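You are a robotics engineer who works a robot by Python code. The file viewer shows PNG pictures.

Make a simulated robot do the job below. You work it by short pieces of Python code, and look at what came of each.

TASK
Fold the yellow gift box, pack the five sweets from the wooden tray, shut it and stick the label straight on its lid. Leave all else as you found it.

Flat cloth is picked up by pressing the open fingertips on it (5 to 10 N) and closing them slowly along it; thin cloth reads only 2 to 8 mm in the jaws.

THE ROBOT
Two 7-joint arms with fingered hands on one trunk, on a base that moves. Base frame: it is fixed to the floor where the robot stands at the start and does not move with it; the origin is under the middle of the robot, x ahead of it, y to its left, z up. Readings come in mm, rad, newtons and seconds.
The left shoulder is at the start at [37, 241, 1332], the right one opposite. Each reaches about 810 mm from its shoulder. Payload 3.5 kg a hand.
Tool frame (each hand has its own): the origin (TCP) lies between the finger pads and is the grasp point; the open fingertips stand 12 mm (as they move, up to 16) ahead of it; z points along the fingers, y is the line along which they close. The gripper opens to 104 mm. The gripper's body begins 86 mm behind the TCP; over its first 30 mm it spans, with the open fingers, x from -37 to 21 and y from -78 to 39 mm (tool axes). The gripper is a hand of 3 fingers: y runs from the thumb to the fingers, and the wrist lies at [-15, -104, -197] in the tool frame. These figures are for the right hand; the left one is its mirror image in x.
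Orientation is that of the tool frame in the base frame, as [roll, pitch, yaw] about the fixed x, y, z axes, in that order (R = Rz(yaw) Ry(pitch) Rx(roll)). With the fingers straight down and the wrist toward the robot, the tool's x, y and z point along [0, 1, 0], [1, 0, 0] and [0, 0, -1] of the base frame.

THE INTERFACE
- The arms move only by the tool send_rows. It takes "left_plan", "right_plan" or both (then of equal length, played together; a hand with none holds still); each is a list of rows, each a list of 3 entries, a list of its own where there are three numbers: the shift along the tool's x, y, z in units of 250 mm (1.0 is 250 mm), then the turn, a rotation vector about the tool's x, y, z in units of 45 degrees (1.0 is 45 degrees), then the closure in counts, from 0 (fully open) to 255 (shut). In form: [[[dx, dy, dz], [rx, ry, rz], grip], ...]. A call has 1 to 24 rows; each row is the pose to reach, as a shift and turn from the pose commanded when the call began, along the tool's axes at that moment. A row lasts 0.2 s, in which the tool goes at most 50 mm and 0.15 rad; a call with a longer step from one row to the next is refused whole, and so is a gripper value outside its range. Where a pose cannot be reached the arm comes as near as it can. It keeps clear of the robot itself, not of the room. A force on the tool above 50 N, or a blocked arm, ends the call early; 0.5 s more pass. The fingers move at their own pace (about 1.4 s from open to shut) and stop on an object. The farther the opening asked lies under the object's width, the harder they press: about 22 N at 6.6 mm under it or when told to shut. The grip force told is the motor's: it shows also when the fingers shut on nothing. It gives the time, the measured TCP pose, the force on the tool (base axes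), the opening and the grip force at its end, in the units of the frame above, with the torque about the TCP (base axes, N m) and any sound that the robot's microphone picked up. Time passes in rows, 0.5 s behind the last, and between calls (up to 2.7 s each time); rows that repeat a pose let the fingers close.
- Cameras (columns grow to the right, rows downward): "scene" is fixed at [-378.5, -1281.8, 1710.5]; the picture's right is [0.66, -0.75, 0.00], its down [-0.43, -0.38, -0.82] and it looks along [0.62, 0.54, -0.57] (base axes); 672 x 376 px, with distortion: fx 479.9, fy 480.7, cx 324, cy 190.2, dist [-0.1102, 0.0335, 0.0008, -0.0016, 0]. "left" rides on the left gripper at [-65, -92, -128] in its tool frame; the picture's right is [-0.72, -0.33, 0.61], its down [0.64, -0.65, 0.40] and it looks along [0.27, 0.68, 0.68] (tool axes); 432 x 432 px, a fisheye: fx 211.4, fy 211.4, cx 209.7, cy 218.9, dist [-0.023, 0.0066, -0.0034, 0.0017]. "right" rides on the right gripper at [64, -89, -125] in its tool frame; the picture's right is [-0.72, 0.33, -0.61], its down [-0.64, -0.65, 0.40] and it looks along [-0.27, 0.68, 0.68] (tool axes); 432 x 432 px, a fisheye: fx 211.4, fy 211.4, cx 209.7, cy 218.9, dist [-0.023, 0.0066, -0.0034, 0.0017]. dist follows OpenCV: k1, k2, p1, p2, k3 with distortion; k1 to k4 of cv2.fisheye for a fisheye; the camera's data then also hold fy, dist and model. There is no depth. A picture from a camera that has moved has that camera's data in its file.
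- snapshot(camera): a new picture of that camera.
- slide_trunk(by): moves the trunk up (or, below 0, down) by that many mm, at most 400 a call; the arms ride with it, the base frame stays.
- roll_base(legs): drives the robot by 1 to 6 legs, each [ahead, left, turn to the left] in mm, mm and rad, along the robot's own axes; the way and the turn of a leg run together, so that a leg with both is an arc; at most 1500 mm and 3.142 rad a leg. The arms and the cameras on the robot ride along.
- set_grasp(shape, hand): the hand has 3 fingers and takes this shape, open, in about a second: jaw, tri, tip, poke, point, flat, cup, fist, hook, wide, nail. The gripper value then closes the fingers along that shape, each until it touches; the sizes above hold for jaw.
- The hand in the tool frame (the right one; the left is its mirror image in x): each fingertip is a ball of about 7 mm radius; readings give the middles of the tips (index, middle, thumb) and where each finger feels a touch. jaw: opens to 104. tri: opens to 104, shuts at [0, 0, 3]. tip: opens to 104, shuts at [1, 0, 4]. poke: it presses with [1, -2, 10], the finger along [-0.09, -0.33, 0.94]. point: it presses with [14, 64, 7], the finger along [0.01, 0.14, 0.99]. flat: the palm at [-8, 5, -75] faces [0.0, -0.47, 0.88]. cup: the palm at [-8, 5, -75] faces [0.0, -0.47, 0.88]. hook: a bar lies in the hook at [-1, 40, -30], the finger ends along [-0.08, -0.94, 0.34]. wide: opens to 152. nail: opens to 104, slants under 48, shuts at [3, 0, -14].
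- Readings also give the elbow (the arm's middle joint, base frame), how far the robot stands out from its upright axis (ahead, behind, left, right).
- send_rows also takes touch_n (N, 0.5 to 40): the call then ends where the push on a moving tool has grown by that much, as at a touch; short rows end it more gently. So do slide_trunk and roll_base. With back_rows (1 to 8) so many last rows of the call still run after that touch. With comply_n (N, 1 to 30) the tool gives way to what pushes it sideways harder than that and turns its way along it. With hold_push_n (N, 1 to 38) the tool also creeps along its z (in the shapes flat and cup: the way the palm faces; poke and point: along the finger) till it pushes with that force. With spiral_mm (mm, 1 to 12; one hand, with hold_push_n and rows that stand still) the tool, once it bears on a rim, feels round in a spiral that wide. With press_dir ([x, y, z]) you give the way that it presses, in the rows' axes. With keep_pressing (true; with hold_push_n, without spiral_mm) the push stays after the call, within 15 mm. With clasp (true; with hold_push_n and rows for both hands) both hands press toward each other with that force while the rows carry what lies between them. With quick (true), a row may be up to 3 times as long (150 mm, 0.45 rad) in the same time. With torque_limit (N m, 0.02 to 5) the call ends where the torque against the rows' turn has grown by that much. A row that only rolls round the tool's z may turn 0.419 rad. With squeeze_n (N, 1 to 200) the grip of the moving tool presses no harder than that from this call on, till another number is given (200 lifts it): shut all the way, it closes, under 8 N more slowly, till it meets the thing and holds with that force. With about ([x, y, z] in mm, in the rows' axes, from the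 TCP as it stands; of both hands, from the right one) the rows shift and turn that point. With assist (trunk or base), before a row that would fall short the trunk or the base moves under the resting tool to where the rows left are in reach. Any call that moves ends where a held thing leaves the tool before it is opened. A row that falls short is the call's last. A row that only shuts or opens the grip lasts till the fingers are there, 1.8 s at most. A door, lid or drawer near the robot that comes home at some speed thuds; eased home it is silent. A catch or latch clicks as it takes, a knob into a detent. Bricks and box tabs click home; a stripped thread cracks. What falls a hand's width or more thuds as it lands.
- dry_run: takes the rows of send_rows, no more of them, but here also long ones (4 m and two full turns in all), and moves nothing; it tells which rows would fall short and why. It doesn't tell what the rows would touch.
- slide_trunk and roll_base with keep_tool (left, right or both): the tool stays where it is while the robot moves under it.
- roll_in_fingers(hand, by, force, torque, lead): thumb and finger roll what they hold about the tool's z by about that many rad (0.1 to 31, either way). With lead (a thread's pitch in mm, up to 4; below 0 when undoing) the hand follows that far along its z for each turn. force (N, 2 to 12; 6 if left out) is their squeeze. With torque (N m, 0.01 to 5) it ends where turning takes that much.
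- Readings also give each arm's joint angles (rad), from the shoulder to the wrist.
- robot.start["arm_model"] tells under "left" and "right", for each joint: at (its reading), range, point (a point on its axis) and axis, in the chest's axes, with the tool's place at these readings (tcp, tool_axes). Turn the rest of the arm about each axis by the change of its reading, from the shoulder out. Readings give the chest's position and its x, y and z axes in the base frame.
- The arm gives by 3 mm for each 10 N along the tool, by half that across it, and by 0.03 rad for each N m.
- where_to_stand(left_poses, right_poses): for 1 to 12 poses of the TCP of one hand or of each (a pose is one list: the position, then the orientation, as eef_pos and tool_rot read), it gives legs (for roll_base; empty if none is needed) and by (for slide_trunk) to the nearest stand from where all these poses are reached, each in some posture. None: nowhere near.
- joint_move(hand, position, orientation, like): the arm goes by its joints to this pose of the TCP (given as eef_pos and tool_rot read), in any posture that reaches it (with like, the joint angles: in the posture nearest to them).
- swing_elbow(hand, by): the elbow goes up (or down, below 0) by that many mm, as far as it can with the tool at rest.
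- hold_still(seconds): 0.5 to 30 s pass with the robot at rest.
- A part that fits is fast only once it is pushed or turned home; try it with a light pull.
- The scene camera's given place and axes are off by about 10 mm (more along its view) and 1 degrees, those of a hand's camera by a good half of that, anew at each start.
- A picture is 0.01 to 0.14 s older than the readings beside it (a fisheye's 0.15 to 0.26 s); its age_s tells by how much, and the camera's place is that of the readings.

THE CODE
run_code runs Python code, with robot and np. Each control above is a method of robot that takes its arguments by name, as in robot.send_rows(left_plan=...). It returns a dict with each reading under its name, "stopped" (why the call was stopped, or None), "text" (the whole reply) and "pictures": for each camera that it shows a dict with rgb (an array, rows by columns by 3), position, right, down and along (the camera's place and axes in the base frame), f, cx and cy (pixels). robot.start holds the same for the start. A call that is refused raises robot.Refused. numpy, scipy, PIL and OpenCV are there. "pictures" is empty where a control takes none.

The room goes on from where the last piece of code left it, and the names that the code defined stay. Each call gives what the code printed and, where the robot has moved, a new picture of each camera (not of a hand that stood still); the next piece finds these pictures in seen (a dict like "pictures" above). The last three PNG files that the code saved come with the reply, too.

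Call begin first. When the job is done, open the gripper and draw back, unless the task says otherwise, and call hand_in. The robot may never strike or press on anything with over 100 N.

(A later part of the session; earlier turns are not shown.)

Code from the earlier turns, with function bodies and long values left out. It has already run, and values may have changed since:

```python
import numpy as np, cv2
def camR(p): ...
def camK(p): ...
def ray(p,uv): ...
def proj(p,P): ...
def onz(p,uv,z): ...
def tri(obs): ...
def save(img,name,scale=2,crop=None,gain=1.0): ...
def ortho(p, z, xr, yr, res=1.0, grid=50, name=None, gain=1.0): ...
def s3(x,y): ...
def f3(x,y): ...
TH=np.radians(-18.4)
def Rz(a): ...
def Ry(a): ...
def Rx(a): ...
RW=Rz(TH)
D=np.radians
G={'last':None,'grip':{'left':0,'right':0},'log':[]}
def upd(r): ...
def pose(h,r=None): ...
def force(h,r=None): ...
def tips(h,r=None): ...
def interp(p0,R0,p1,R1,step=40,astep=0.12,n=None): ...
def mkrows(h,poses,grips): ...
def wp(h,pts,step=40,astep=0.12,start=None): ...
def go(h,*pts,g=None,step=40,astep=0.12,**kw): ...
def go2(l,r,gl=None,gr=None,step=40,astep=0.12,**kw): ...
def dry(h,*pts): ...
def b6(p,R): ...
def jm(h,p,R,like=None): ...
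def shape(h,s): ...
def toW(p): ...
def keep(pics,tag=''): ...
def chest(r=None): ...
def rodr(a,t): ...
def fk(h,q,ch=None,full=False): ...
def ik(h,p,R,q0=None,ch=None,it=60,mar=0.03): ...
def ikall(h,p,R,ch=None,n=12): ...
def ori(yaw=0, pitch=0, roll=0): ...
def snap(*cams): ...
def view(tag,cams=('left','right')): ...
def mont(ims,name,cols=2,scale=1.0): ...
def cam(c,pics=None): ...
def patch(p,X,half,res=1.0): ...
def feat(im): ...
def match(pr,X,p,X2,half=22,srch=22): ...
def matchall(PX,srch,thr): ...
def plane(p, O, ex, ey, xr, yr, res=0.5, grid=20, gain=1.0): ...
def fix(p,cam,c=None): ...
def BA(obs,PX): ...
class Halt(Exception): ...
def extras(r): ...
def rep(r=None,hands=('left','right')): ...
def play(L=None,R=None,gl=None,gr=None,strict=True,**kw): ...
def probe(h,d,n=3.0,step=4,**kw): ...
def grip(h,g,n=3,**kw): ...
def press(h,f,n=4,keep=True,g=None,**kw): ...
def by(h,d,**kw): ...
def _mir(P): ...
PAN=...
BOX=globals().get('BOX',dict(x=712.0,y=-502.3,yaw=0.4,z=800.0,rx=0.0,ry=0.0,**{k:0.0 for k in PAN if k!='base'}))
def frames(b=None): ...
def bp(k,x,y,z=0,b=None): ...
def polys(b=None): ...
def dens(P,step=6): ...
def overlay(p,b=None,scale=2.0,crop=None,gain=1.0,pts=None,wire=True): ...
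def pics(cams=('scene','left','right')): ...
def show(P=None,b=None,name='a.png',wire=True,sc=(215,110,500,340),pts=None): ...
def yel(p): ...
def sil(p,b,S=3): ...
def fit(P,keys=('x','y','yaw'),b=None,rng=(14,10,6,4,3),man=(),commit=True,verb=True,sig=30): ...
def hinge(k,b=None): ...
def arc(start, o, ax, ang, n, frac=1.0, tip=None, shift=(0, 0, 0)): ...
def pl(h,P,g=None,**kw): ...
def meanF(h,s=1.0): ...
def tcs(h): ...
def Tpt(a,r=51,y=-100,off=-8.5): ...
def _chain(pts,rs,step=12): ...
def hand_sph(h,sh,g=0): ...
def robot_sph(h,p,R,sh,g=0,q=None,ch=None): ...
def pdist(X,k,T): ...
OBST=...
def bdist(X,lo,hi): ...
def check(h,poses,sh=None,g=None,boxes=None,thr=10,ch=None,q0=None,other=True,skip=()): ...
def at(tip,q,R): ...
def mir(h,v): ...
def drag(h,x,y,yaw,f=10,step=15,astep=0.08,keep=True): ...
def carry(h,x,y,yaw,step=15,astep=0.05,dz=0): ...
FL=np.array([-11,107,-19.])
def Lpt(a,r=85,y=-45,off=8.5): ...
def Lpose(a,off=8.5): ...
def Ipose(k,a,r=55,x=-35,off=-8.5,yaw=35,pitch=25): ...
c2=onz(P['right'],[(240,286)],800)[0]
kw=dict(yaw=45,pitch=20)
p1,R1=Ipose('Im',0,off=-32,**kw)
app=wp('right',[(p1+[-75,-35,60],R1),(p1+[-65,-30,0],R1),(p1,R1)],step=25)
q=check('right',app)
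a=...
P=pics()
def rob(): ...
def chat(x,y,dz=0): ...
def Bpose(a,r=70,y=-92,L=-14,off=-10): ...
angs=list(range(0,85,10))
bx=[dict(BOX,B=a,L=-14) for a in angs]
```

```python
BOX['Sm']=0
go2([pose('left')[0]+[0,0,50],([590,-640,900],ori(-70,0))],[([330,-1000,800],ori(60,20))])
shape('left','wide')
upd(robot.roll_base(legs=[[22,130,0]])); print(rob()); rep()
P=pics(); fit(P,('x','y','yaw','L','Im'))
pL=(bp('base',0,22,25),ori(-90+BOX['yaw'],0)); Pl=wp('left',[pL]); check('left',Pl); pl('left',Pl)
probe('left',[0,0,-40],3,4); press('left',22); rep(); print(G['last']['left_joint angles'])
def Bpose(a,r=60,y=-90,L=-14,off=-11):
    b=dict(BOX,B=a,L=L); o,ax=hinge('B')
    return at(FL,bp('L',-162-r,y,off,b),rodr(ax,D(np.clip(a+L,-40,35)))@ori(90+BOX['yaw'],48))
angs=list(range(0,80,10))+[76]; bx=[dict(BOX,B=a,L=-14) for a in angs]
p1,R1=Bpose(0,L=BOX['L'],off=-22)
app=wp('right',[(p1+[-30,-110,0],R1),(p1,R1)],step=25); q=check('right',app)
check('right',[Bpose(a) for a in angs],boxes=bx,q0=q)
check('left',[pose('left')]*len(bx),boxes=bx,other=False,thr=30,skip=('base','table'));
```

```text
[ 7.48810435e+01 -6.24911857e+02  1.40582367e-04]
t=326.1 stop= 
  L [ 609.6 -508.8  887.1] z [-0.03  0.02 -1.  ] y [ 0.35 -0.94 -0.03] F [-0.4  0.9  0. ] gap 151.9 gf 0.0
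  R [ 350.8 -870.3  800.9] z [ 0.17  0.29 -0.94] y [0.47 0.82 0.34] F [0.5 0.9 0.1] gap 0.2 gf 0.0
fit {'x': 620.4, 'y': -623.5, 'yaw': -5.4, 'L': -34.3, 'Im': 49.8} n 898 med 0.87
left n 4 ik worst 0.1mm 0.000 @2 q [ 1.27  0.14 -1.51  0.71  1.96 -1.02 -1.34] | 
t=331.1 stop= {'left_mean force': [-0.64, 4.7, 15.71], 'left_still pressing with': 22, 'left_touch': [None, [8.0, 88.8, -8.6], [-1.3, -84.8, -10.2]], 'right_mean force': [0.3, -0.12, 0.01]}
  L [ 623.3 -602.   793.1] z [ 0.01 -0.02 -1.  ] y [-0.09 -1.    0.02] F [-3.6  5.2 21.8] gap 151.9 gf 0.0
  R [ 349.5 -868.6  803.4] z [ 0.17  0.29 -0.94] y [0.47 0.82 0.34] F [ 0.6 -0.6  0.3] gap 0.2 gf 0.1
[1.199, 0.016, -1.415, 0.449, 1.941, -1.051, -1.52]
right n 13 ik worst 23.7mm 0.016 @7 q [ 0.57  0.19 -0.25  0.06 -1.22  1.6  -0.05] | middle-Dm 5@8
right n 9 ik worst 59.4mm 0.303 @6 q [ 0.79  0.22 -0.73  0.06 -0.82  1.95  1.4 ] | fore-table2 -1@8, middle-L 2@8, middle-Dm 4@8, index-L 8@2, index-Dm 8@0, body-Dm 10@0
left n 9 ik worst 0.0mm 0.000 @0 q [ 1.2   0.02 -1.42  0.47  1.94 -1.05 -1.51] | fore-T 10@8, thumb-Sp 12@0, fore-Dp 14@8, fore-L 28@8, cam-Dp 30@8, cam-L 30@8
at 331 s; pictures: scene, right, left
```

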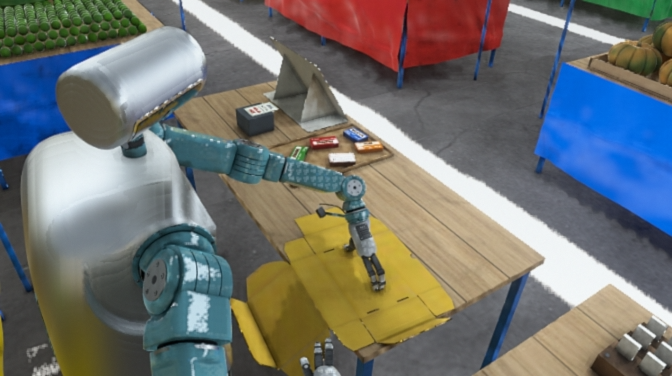

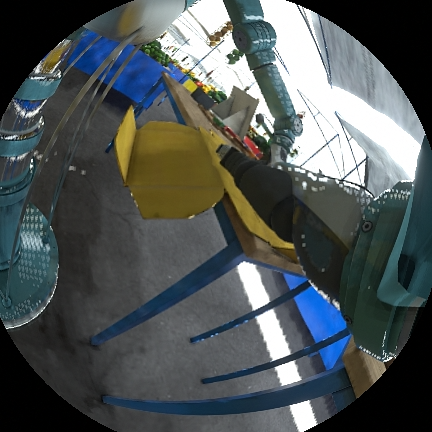

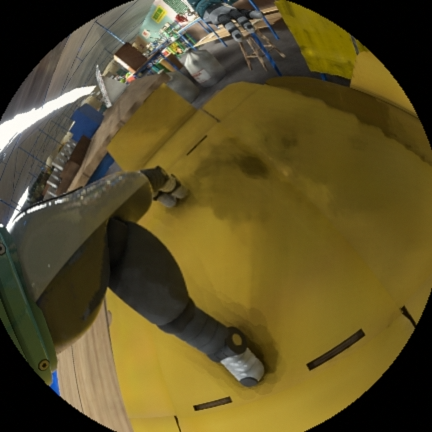

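```python
def Bpose(a,r=60,y=-88,L=-14,off=-11):
    b=dict(BOX,B=a,L=L); o,ax=hinge('B'); A=a+L
    return at(FL,bp('L',-162-r,y,off,b),rodr(ax,D(min(A,0)*0.9))@ori(np.interp(A,[-10,40],[90,50])+BOX['yaw'],np.interp(A,[0,60],[36,25])))
angs=list(range(0,80,10))+[76]; bx=[dict(BOX,B=a,L=-14) for a in angs]
p1,R1=Bpose(0,L=BOX['L'],off=-26)
app=wp('right',[(p1+[-20,-105,5],R1),(p1,R1)],step=25); q=check('right',app)
check('right',[Bpose(a) for a in angs],boxes=bx,q0=q)
print(dry('right',(p1+[-20,-105,5],R1),(p1,R1),*[Bpose(a) for a in angs]))
```

```text
right n 12 ik worst 0.1mm 0.000 @5 q [ 0.14  0.36 -0.29  0.98 -1.18  1.2   0.44] | body-Dm 2@11, middle-Dm 6@5, index-Dm 9@5
right n 9 ik worst 0.1mm 0.000 @3 q [-0.4   0.45 -0.13  2.34 -2.32  0.75  2.58] | body-Dm -11@2, middle-Dm -4@1, index-Dm -3@0, cam-torso -2@6, middle-L -2@1, index-L 2@0, thumb-Dm 6@0
every row is in reach
right fingertips at the last pose, as now bent (base frame): [[207.0, -798.0, 925.0], [227.0, -813.0, 925.0], [154.0, -792.0, 928.0]]
at 331 s; pictures: scene
```

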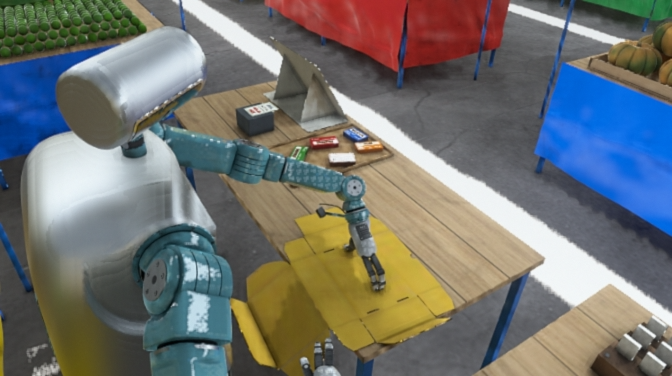

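```python
def Bpose(a,r=60,y=-88,L=-14,off=-12):
    b=dict(BOX,B=a,L=L); o,ax=hinge('B'); A=a+L
    return at(FL,bp('L',-162-r,y,off,b),rodr(ax,D(min(A,0)*0.9))@ori(np.interp(A,[-10,50],[90,64])+BOX['yaw'],np.interp(A,[0,60],[36,27])))
pl('right',app)
for a in (0,12,24,36,48,60):
    go('right',Bpose(a),step=8,astep=0.07); F=meanF('right',0.5); print(a,np.round(F,2),tcs('right'))
    if np.linalg.norm(F)>9: break
P=pics(); BOX.update(B=a,L=-14); fit(P,('x','y','yaw','B','L')); show(P);
```

```text
0 [ 0.56 -0.28 -0.32] [array([ -6.9, -41. ,  14. ]), None, None]
12 [ 0.29  0.7  -1.45] [array([ -5.2, -40. ,  15.4]), None, None]
24 [ 0.14  0.12 -2.39] [None, array([ -9.1, -45.4,  15.6]), None]
36 [-0.42  0.16 -2.66] [None, array([-10.7, -41.4,  18. ]), None]
48 [-1.27  0.88 -1.72] [None, array([6.5, 4.1, 5. ]), None]
60 [-1.77 -0.86 -0.9 ] [None, array([8.4, 4.3, 2.9]), None]
fit {'x': 615.8, 'y': -626.4, 'yaw': -5.1, 'B': 50.5, 'L': 11.0} n 819 med 0.68
at 346 s; pictures: scene, right, a.png, as.png
```

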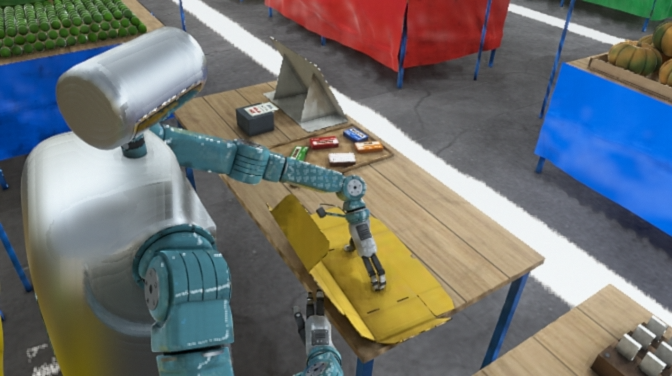

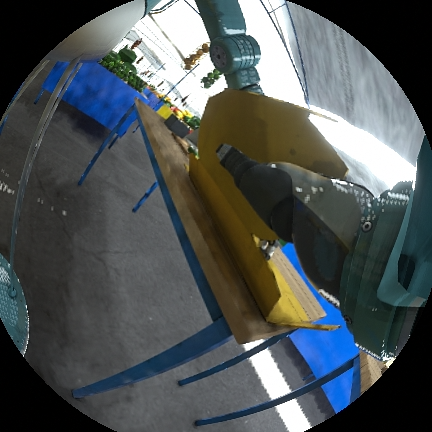

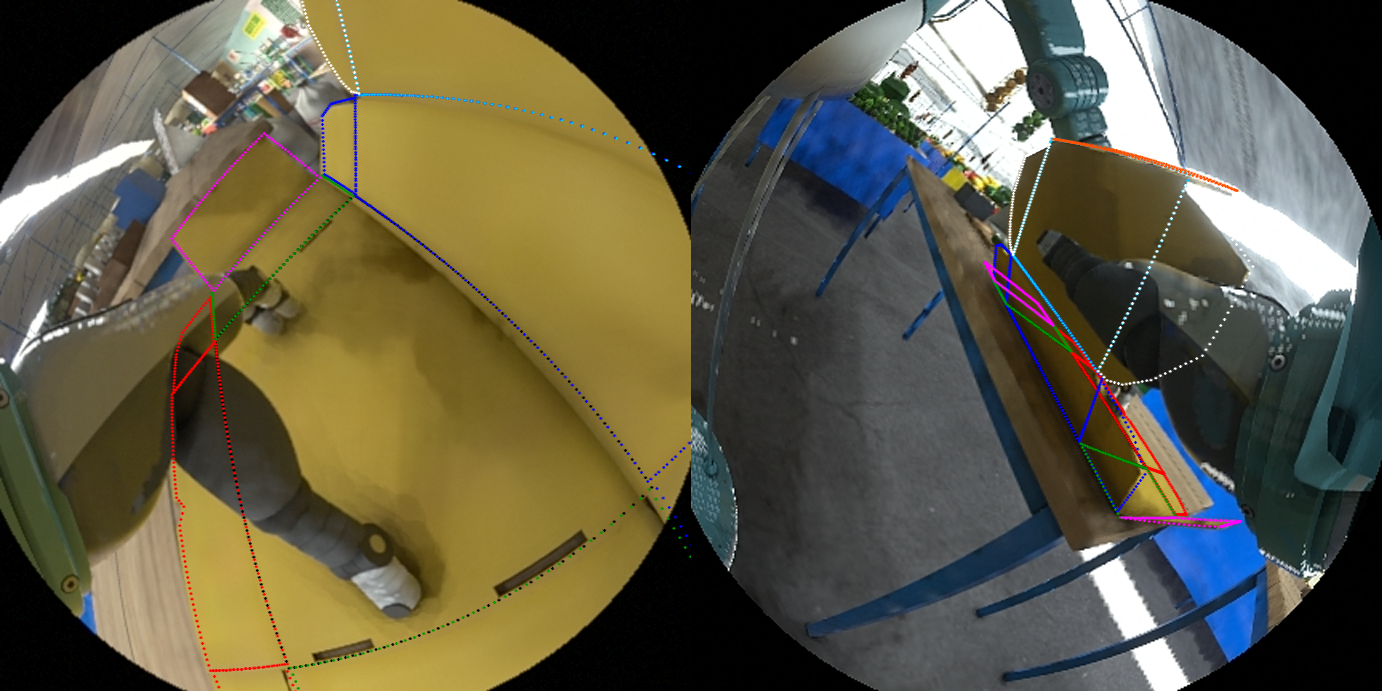

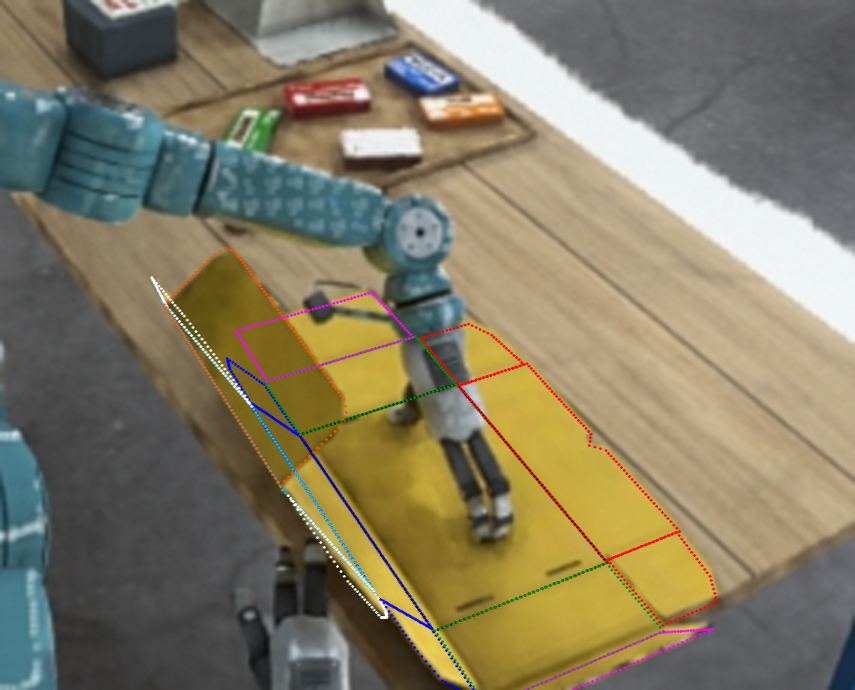

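```python
def Bp2(a,r=60,y=-70,off=-10,yaw=60,pitch=22):
    return at(FL,bp('B',-83-r,y,off,dict(BOX,B=a)),ori(yaw+BOX['yaw'],pitch))
angs=[52,60,70,80]; bx=[dict(BOX,B=a,L=-20) for a in angs]
mv=wp('right',[at(FL,bp('L',-162-8,-80,-11,dict(BOX,B=54,L=-8)),ori(62+BOX['yaw'],24)),Bp2(52)],step=8)
q=check('right',mv,boxes=dict(BOX,B=54,L=-15)); check('right',[Bp2(a) for a in angs],boxes=bx,q0=q)
pl('right',mv)
for a in (60,70,78):
    go('right',Bp2(a),step=5); F=meanF('right',0.5); print(a,np.round(F,2),tcs('right'))
    if np.linalg.norm(F)>9: break
P=pics(); BOX.update(B=a,L=-20); fit(P,('x','y','yaw','B','L')); show(P);
```

```text
right n 8 ik worst 0.1mm 0.001 @0 q [-0.15  0.64 -0.39  1.99 -2.02  0.58  2.34] | middle-Dm -10@0, middle-L -9@0, body-Dm -7@0, middle-B 4@5, index-L 5@0, index-Dm 6@0
right n 4 ik worst 0.1mm 0.000 @0 q [-0.08  0.64 -0.38  1.98 -2.02  0.64  2.39] | body-Dm -2@0, middle-B 1@0, middle-L 5@0, middle-Dm 5@0
60 [-3.1  -0.28 -3.82] [None, array([ 6.4, -1.6,  7.6]), None]
70 [-3.99 -0.95 -2.  ] [None, array([6.7, 3.5, 1.8]), None]
78 [-4.28 -0.85  0.3 ] [None, array([8.6, 3.8, 3.6]), None]
fit {'x': 617.4, 'y': -623.6, 'yaw': -5.1, 'B': 75.7, 'L': -1.7} n 900 med 0.5
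at 353 s; pictures: scene, right, a.png, as.png
```

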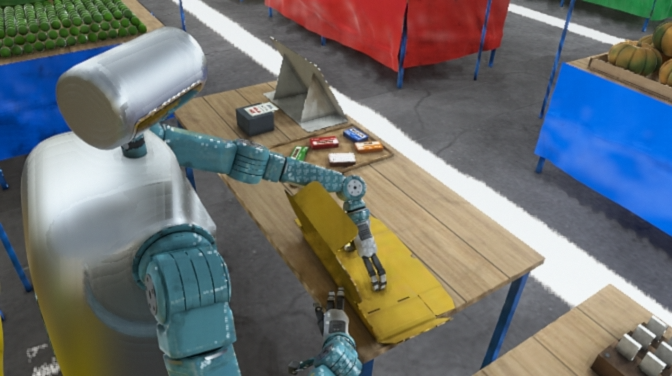

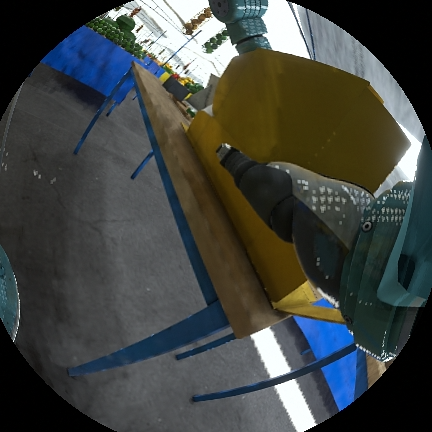

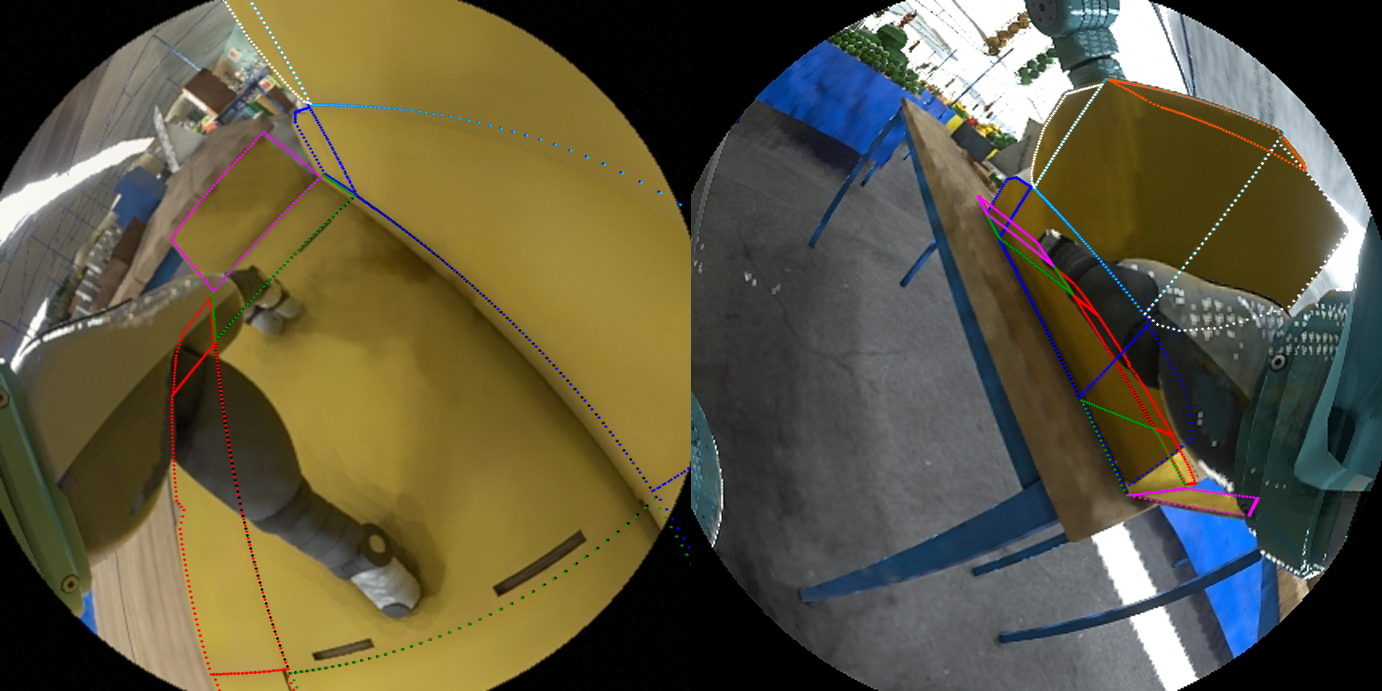

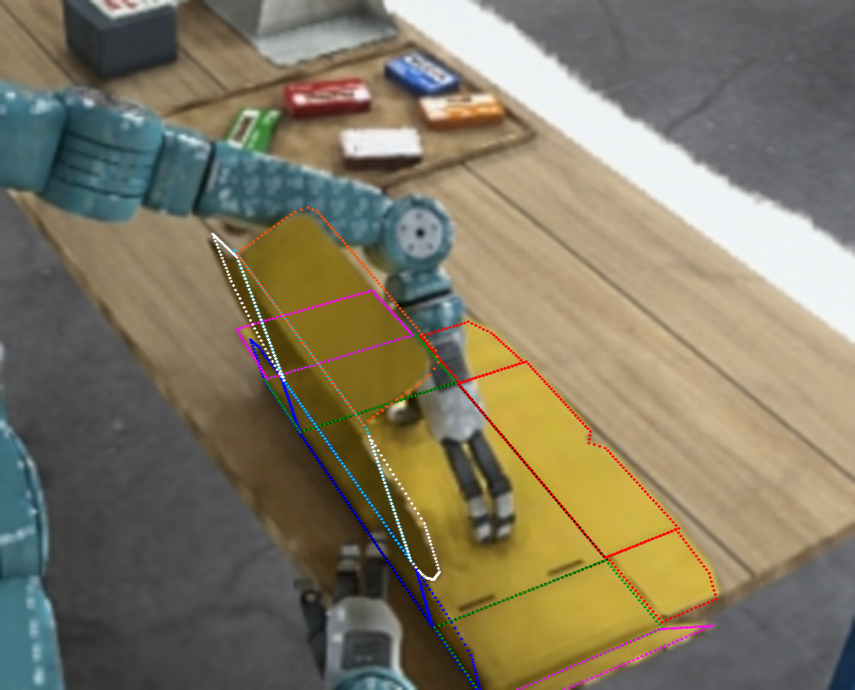

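```python
mv=wp('right',[Bp2(65),Bp2(52),(Bp2(42)[0]+[-20,-50,-10],Bp2(42)[1]),(Bp2(42)[0]+[-40,-170,-10],Bp2(42)[1])],step=10)
check('right',mv[-12:],boxes=dict(BOX,B=42,L=-8))
pl('right',mv); upd(robot.hold_still(seconds=1))
P=pics(); BOX.update(B=45,L=-10); fit(P,('x','y','yaw','B','L','Dm','T')); show(P);
```

```text
right n 12 ik worst 0.0mm 0.000 @0 q [-0.48  0.84  0.    1.77 -1.14  0.7   1.51] | 
fit {'x': 618.7, 'y': -625.2, 'yaw': -5.1, 'B': 36.6, 'L': 2.2, 'Dm': 2.8, 'T': 73.6} n 620 med 0.53
at 359 s; pictures: scene, right, a.png, as.png
```

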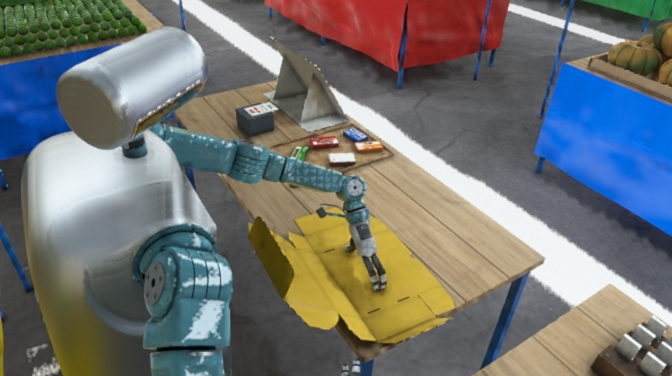

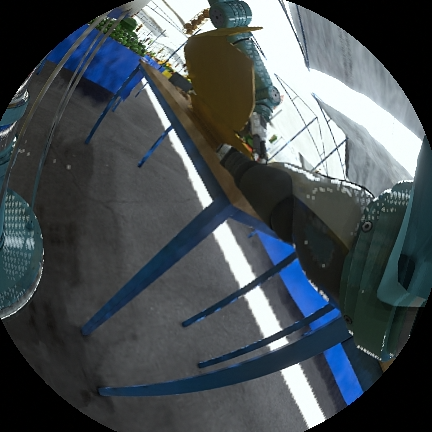

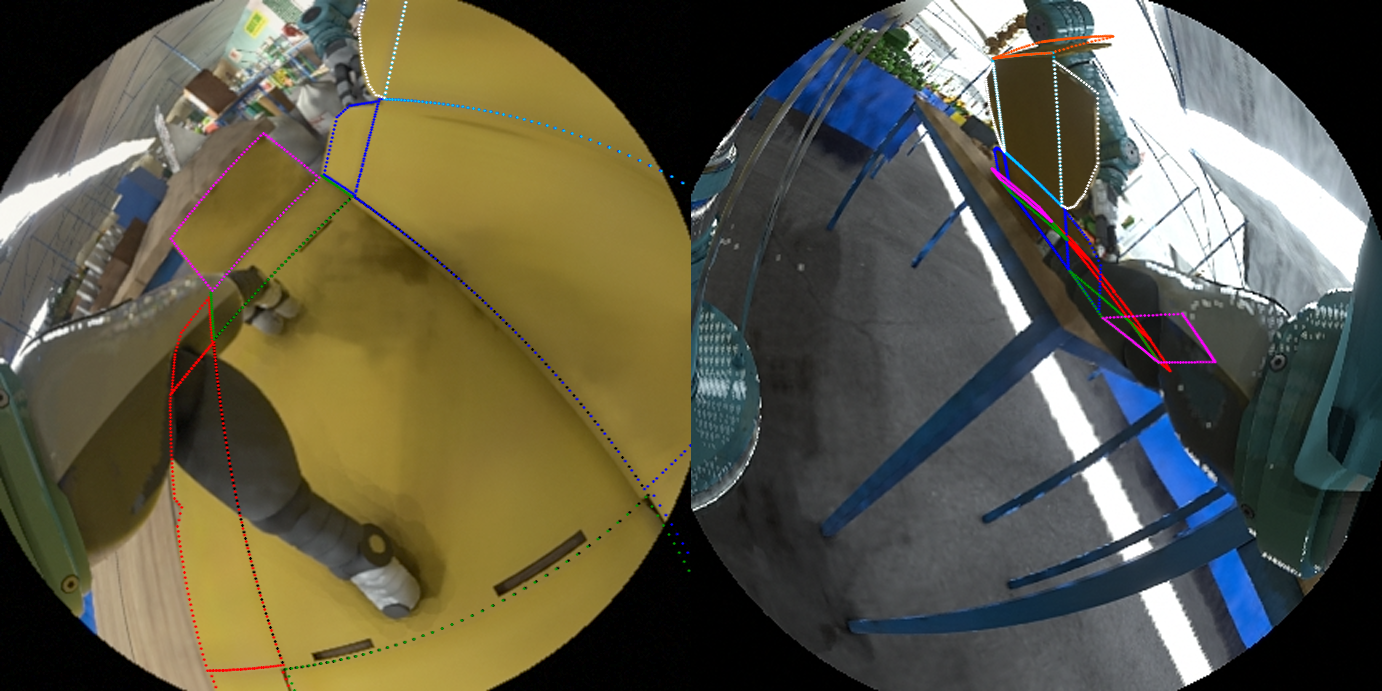

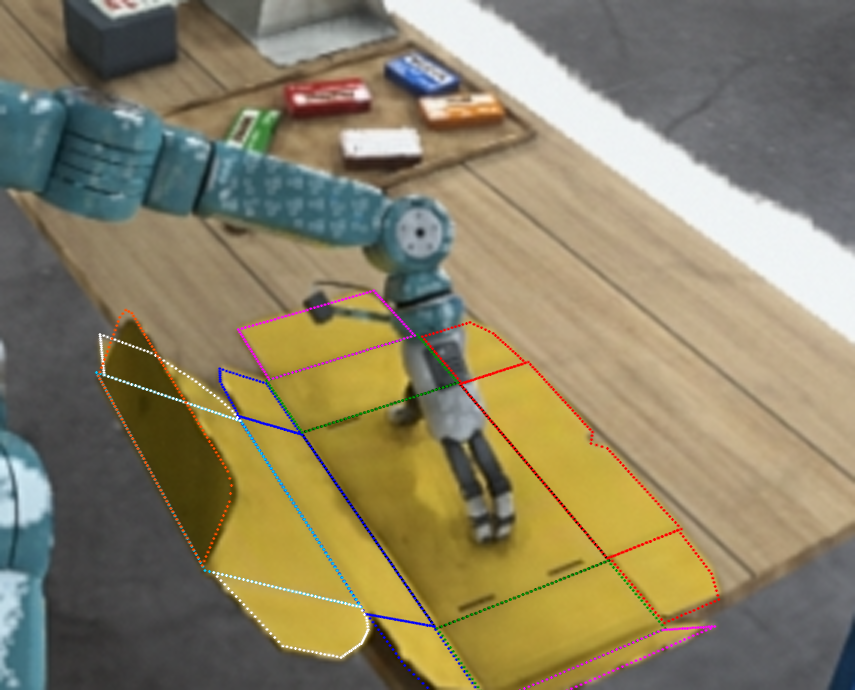

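```python
BOX.update(Dm=0,T=78,L=1)
Pl=wp('left',[pose('left')[0]+[0,20,60],([600,-420,950],ori(-80,0)),([430,-230,1050],ori(-50,0))]); check('left',Pl); pl('left',Pl)
go('right',([330,-980,900],ori(70,30)))
shape('right','jaw'); shape('left','jaw')
upd(robot.roll_base(legs=[[-5,-110,0]])); print(rob())
P=pics(); fit(P,('x','y','yaw','B','L','Im'))
def Igrasp(k,x=0,r=58,back=0):
    s=1 if k=='Ip' else -1; R,t=frames()[k]; z=-s*R[:,1]; y=R[:,2]; Rt=np.array([np.cross(y,z),y,z]).T
    return bp(k,x,s*(205+r+back),0),Rt
app=wp('right',[Igrasp('Im',-10,back=70),Igrasp('Im',-10)],step=25); check('right',app,g=150); show(P);
```

```text
left n 14 ik worst 0.1mm 0.000 @2 q [ 1.48  1.78 -1.35  2.09  2.   -1.04 -0.66] | thumb-base 9@0
[ 7.62362673e+01 -7.36066764e+02  2.14058237e-03]
fit {'x': 619.3, 'y': -626.4, 'yaw': -5.3, 'B': 39.4, 'L': -2.9, 'Im': 51.7} n 1230 med 0.75
right n 16 ik worst 0.0mm 0.000 @12 q [ 0.75  0.43 -0.58  0.88 -1.11  1.31  1.4 ] |
at 368 s; pictures: scene, right, left, a.png, as.png
```

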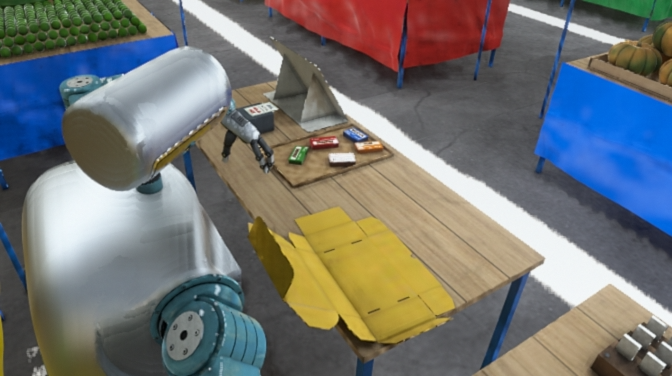

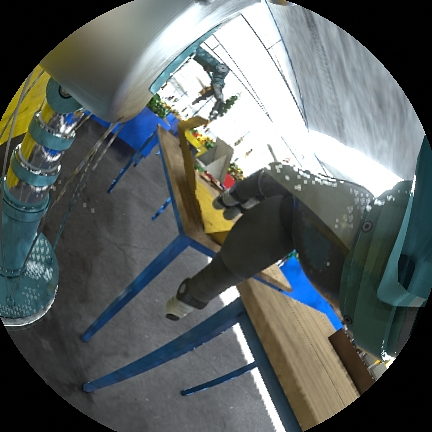

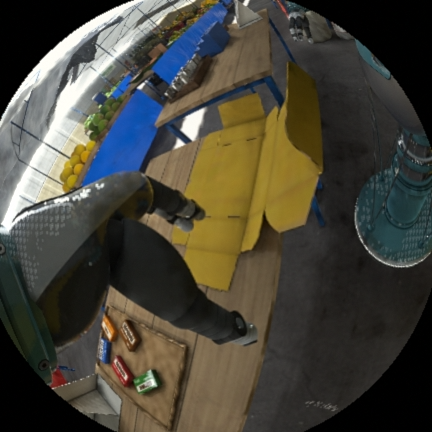

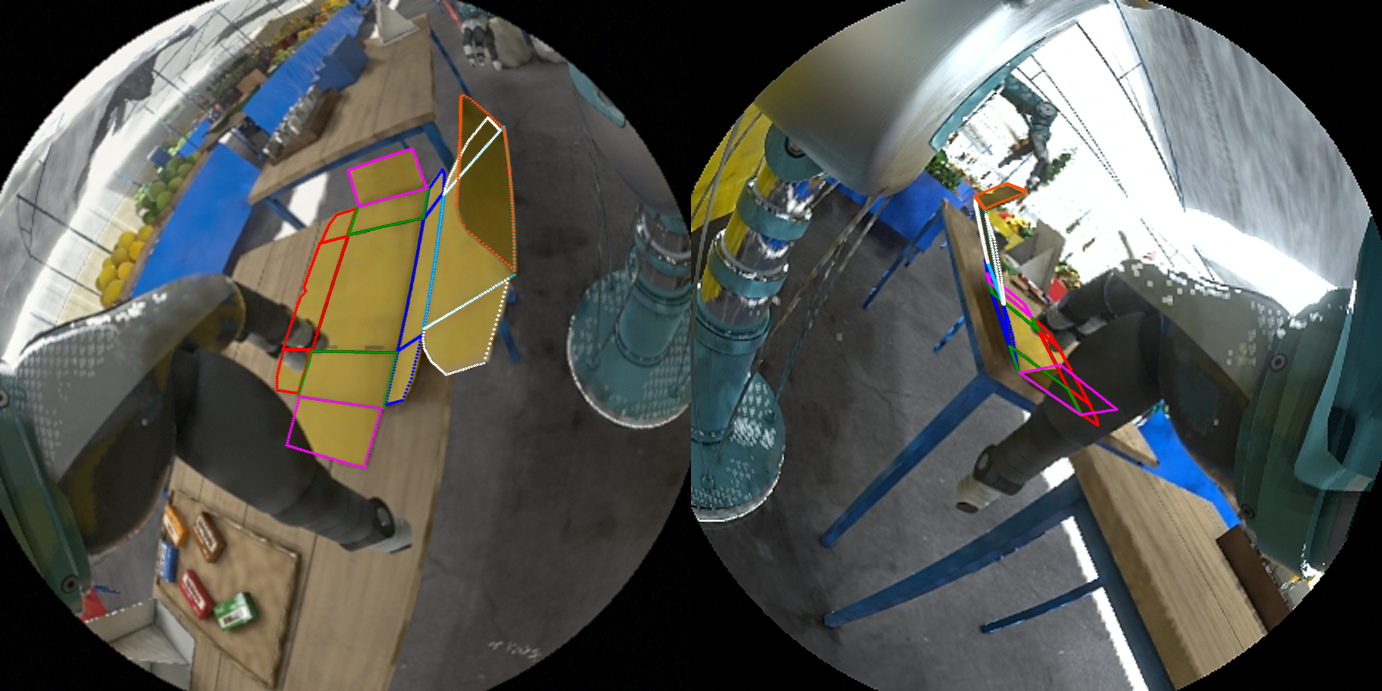

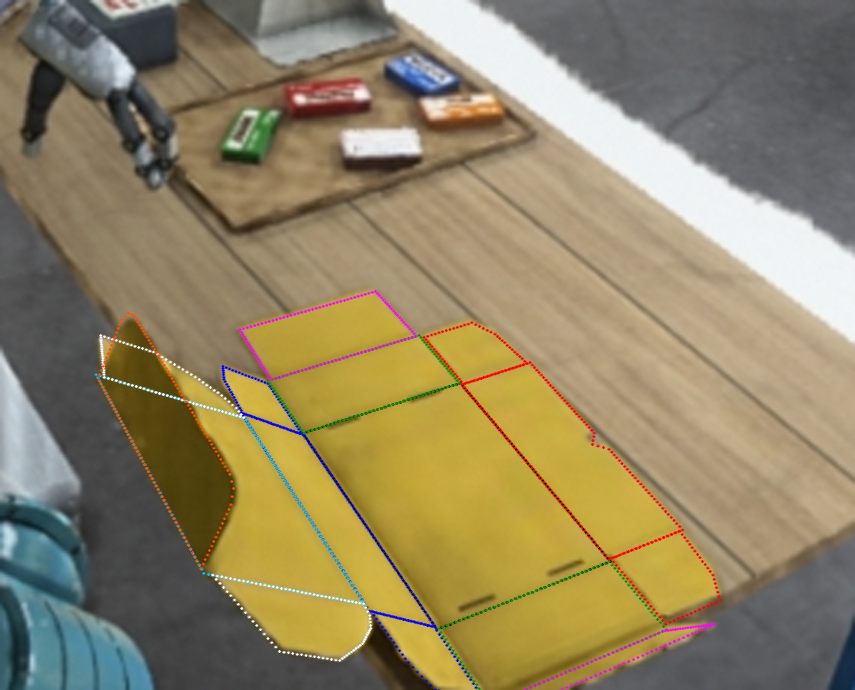

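```python
go('left',([430,-260,1120],ori(-45,-5)))
pl('right',app,g=150); grip('right',255,2,squeeze_n=22); rep(hands=['right'])
def turn(h,x,y,yaw,lead=0,step=12,astep=0.05):
    # carry the blank toward (x,y,yaw); the hand twists by lead degrees more about its grasp
    p,R=pose(h); c0=np.array([BOX['x'],BOX['y'],p[2]]); c1=np.array([x,y,p[2]]); da=D(yaw-BOX['yaw'])
    n=int(max(2,np.ceil((abs(da)+abs(D(lead)))/astep),np.ceil((np.linalg.norm(c1-c0)+abs(da)*np.linalg.norm(p-c0))/step)))
    Ps=[(c0+(c1-c0)*t+Rz(da*t)@(p-c0),Rz(da*t+D(lead)*min(1,3*t))@R) for t in np.arange(1,n+1)/n]
    return Ps
def track(h,loc,guess,keys=('x','y','yaw')):
    # the grasp point stays at loc in the box frame; search the yaw, then fit
    P=pics(); p=pose(h)[0]; best=None; Y={c:yel(q)>0.19 for c,q in P.items()}
    for yw in np.arange(guess-24,guess+25,4):
        c=p-Rz(D(yw))@loc; b=dict(BOX,x=c[0],y=c[1],yaw=yw); s=0
        for k,q in P.items():
            m=sil(q,b,1)>0; s+=(m&Y[k]).sum()/max(1,Y[k].sum())
        if best is None or s>best[0]: best=(s,b)
    BOX.update(best[1]); fit(P,keys); return P
def locof(h): return Rz(-D(BOX['yaw']))@(pose(h)[0]-[BOX['x'],BOX['y'],0])
loc=locof('right')
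Ps=turn('right',660,-590,-45,-10); check('right',Ps,skip=tuple(PAN)); pl('right',Ps); rep(hands=['right'])
P=track('right',loc,-45); show(P,sc=None);
```

```text
t=376.7 stop= {'left_mean force': [0.07, 0.19, -0.07], 'right_mean force': [-0.05, 0.01, 0.0], 'right_touch': [[7.5, 0.9, 4.6], [-10.3, 0.9, 3.1], [0.3, -2.5, 2.3]]}
  R [ 586.7 -865.8  846.4] z [ 0.05  0.62 -0.78] y [0.07 0.78 0.62] F [1.5 0.4 0.5] gap 0.0 gf 22.3
right n 19 ik worst 0.0mm 0.000 @9 q [-0.19  0.12 -0.4   1.99 -2.64  0.41  2.61] | fore-torso -12@18
t=381.3 stop= {'right_touch': [[6.4, -1.4, 3.9], [-10.7, 3.0, 4.0], [0.2, -3.0, 3.0]]}
  R [ 481.3 -751.4  846.8] z [ 0.5   0.36 -0.79] y [0.64 0.46 0.62] F [-0.6  0.3  0.7] gap 0.0 gf 22.4
fit {'x': 649.7, 'y': -576.4, 'yaw': -40.4} n 974 med 0.78
at 382 s; pictures: scene, right, left, a.png
```

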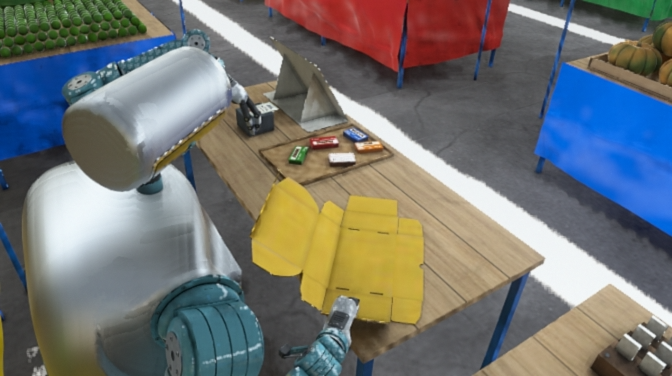

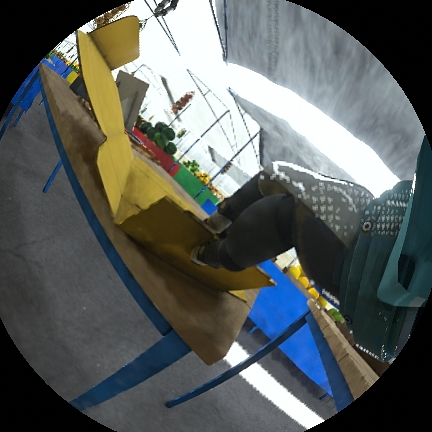

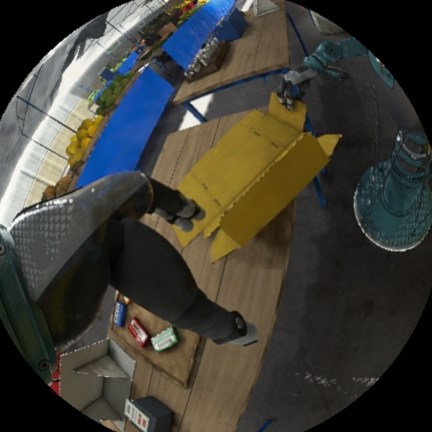

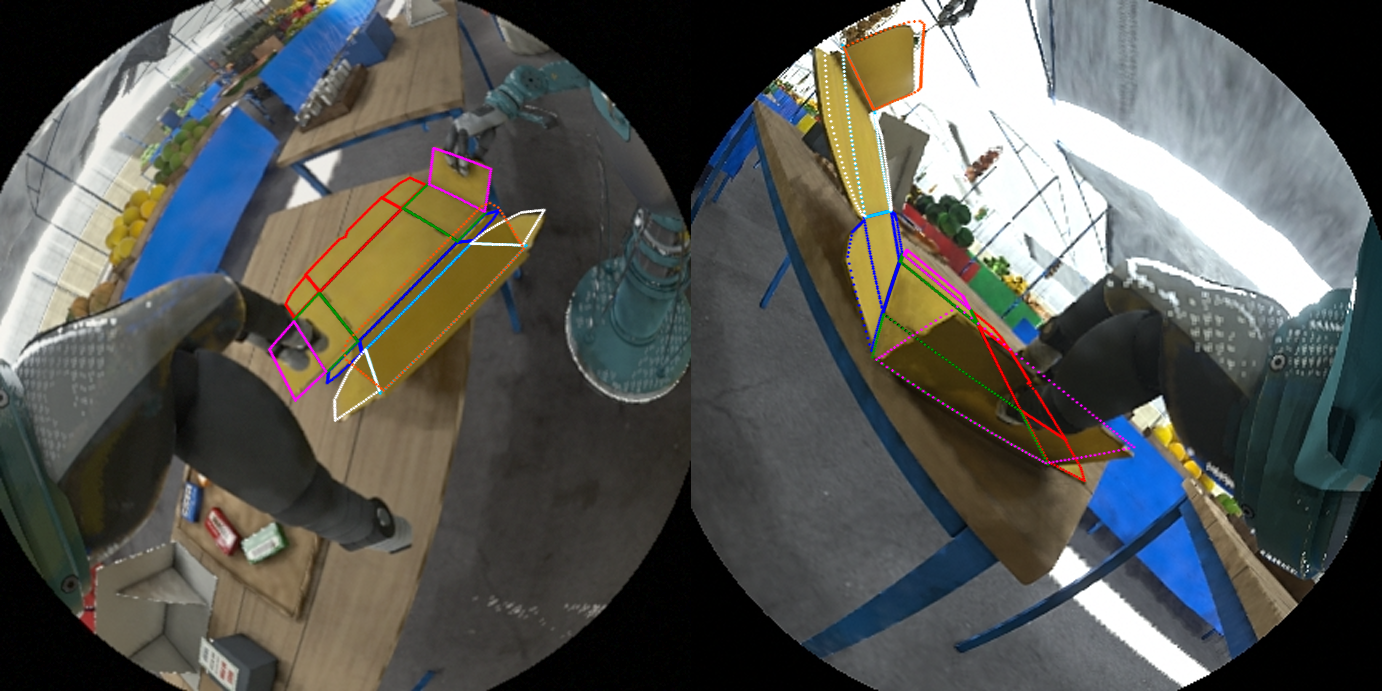

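```python
r=upd(robot.roll_base(legs=[[-70,230,0]],keep_tool='right')); rep(); print(rob())
P=track('right',loc,BOX['yaw'])
Ps=turn('right',690,-590,-85,-3); check('right',Ps,skip=tuple(PAN)); pl('right',Ps); rep(hands=['right'])
P=track('right',loc,-85); show(P,sc=None);
```

```text
t=387.4 stop= {'right_touch': [[6.2, -1.0, 4.2], [-12.7, 1.6, 3.9], [0.6, -3.6, 3.2]], 'cut short': 'leg 1'}
  L [ 381.4 -105.  1120.1] z [-0.06  0.06 -1.  ] y [ 0.71 -0.7  -0.09] F [ 0.5 -0.3  0. ] gap 97.3 gf 0.1
  R [ 480.7 -751.4  846.4] z [ 0.5   0.36 -0.79] y [0.64 0.46 0.62] F [ 0.5 -0.5  1. ] gap 0.0 gf 22.3
[ 2.27327911e+01 -5.76813419e+02  2.14058237e-03]
fit {'x': 653.0, 'y': -581.9, 'yaw': -42.2} n 951 med 0.85
right n 19 ik worst 21.4mm 0.278 @18 q [-0.42 -0.37 -0.28  1.75 -2.83 -0.24  2.44] | fore-torso -123@18
t=391.5 stop= {'right_touch': [[5.5, -1.9, 4.0], [-10.0, 3.2, 3.6], [1.0, -3.0, 3.5]], 'right hand out of reach, approached as far as the arm can': "row 8 (row 8: the arm would meet the robot's body; short by 6.0 mm and 0.035 rad)"}
  L [ 381.8 -105.3 1120.1] z [-0.06  0.06 -1.  ] y [ 0.71 -0.7  -0.09] F [-0.7 -0.   0.4] gap 97.3 gf 0.0
  R [ 456.  -700.5  847. ] z [ 0.59  0.17 -0.79] y [0.75 0.22 0.62] F [-0.7  0.4  1.1] gap 0.0 gf 22.3
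Traceback (most recent call last):
  File "code48", line 4, in <module>
    Ps=turn('right',690,-590,-85,-3); check('right',Ps,skip=tuple(PAN)); pl('right',Ps); rep(hands=['right'])
                                                                         ~~^^^^^^^^^^^^
Halt: ['right hand out of reach, approached as far as the arm can']None
at 392 s; pictures: scene, right, left
```

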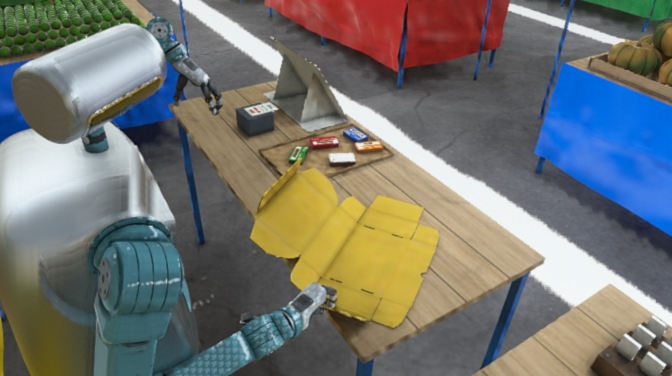

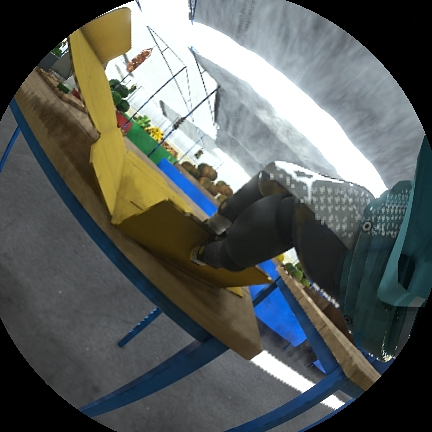

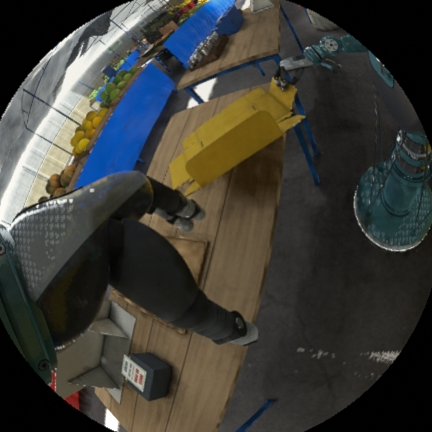

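```python
P=track('right',loc,-58); print(G['last']['right_joint angles'])
r=upd(robot.roll_base(legs=[[-10,150,0]],keep_tool='right')); rep(); print(rob(),G['last']['right_joint angles'])
Ps=turn('right',690,-590,-88,0); check('right',Ps,skip=tuple(PAN)); print(dry('right',*Ps[::3],Ps[-1]))
```

```text
fit {'x': 665.6, 'y': -580.4, 'yaw': -57.5} n 842 med 0.65
[-0.316, -0.051, -0.127, 2.053, -2.709, 0.382, 2.587]
t=398.6 stop= {'right_touch': [[6.0, -0.9, 3.0], [-12.7, 1.1, 1.9], [1.5, -2.4, 3.6]]}
  L [ 372.4   44.  1121. ] z [-0.06  0.06 -1.  ] y [ 0.71 -0.7  -0.09] F [ 0.1 -0.3  0.1] gap 97.3 gf 0.1
  R [ 455.7 -700.8  847.2] z [ 0.59  0.17 -0.79] y [0.76 0.22 0.62] F [-1.   1.1  0.3] gap 0.0 gf 22.3
[ 1.82728953e+01 -4.23060730e+02  3.14058237e-03] [-0.316, 0.49, 0.002, 1.979, -2.258, 0.227, 2.683]
right n 13 ik worst 12.1mm 0.162 @12 q [-0.4  -0.37 -0.    1.97 -2.83  0.04  2.54] | fore-torso -91@12
right hand would fall short: row 3, 4, 5, 6 (row 3: the arm would meet the robot's body; short by 14.0 mm and 0.07 rad; another posture of the arm reaches the last pose; with assist the robot looks for a place from which the rows are in reach)
right fingertips at the last pose, as now bent (base frame): [[247.0, -695.0, 845.0], [239.0, -711.0, 848.0], [236.0, -695.0, 839.0]]
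at 399 s; pictures: scene, left
```

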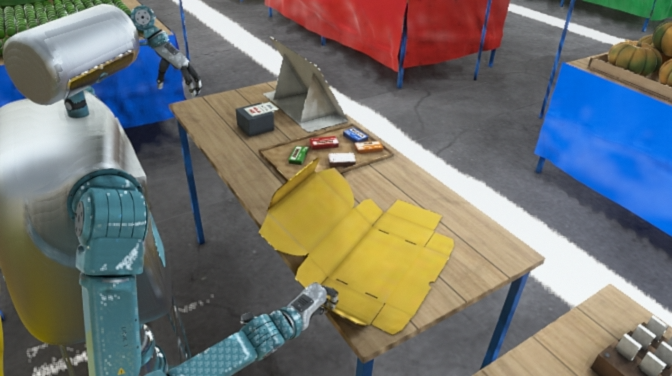

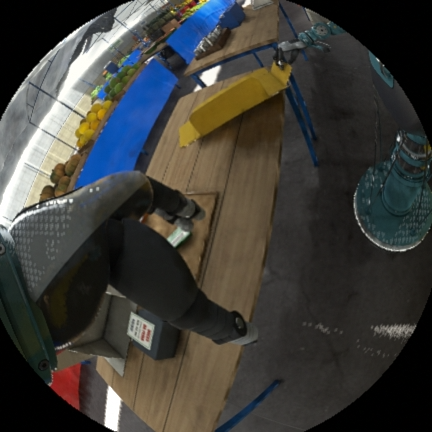

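```python
grip('right',150,3)
p,R=pose('right'); go('right',p-R[:,2]*50+[0,-10,10],p+[-40,-90,130])
def best_q(h,p,R,ch=None,sign=-1):
    c=[(m,q) for m,q in ikall(h,p,R,ch,24) if q[5]*sign>0]
    return c[0][1] if c else None
p2=np.array([420,-760,1000.]); R2=ori(10,20); q=best_q('right',p2,R2); print(np.round(q,2))
r=jm('right',p2,R2,q); rep(); print(r['right_joint angles'])
P=pics(); fit(P,('x','y','yaw','Im'))
app=wp('right',[Igrasp('Im',-10,back=70),Igrasp('Im',-10)],step=25); q=check('right',app,g=150)
sv=G['last']
def plan_turn(start,b,x,y,yaw,lead=0,step=12,astep=0.05):
    p,R=start; c0=np.array([b['x'],b['y'],p[2]]); c1=np.array([x,y,p[2]]); da=D(yaw-b['yaw'])
    n=int(max(2,np.ceil((abs(da)+abs(D(lead)))/astep),np.ceil((np.linalg.norm(c1-c0)+abs(da)*np.linalg.norm(p-c0))/step)))
    return [(c0+(c1-c0)*t+Rz(da*t)@(p-c0),Rz(da*t+D(lead)*min(1,3*t))@R) for t in np.arange(1,n+1)/n]
for yw in (-85,-100,-115):
    check('right',plan_turn(app[-1],BOX,710,-600,yw,-12),skip=tuple(PAN),q0=q)
```

```text
[ 0.27  1.83 -0.7   2.47 -0.   -0.58  1.67]
t=408.0 stop= 
  L [ 372.8   44.2 1121. ] z [-0.06  0.06 -1.  ] y [ 0.71 -0.7  -0.09] F [0.6 0.1 0.6] gap 97.3 gf 0.0
  R [ 420.6 -759.9  999.9] z [ 0.33  0.06 -0.94] y [0.93 0.16 0.34] F [-0.  -0.9  0.5] gap 41.6 gf 0.1
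[0.295, 1.834, -0.714, 2.478, 0.019, -0.581, 1.663]
fit {'x': 674.3, 'y': -602.6, 'yaw': -63.2, 'Im': 52.6} n 996 med 0.66
right n 8 ik worst 0.1mm 0.000 @1 q [ 0.42  1.26 -1.2   1.91 -1.48 -0.48  2.5 ] | 
right n 12 ik worst 0.1mm 0.000 @0 q [ 0.38  0.72 -1.2   2.03 -0.81 -1.28  1.62] | 
right n 18 ik worst 0.1mm 0.000 @0 q [ 0.4   0.33 -1.19  1.82 -0.9  -1.59  1.52] | 
right n 23 ik worst 0.0mm 0.000 @0 q [ 0.48 -0.05 -1.13  1.4  -0.98 -1.77  1.58] | fore-torso -6@22
at 408 s; pictures: scene, right
```

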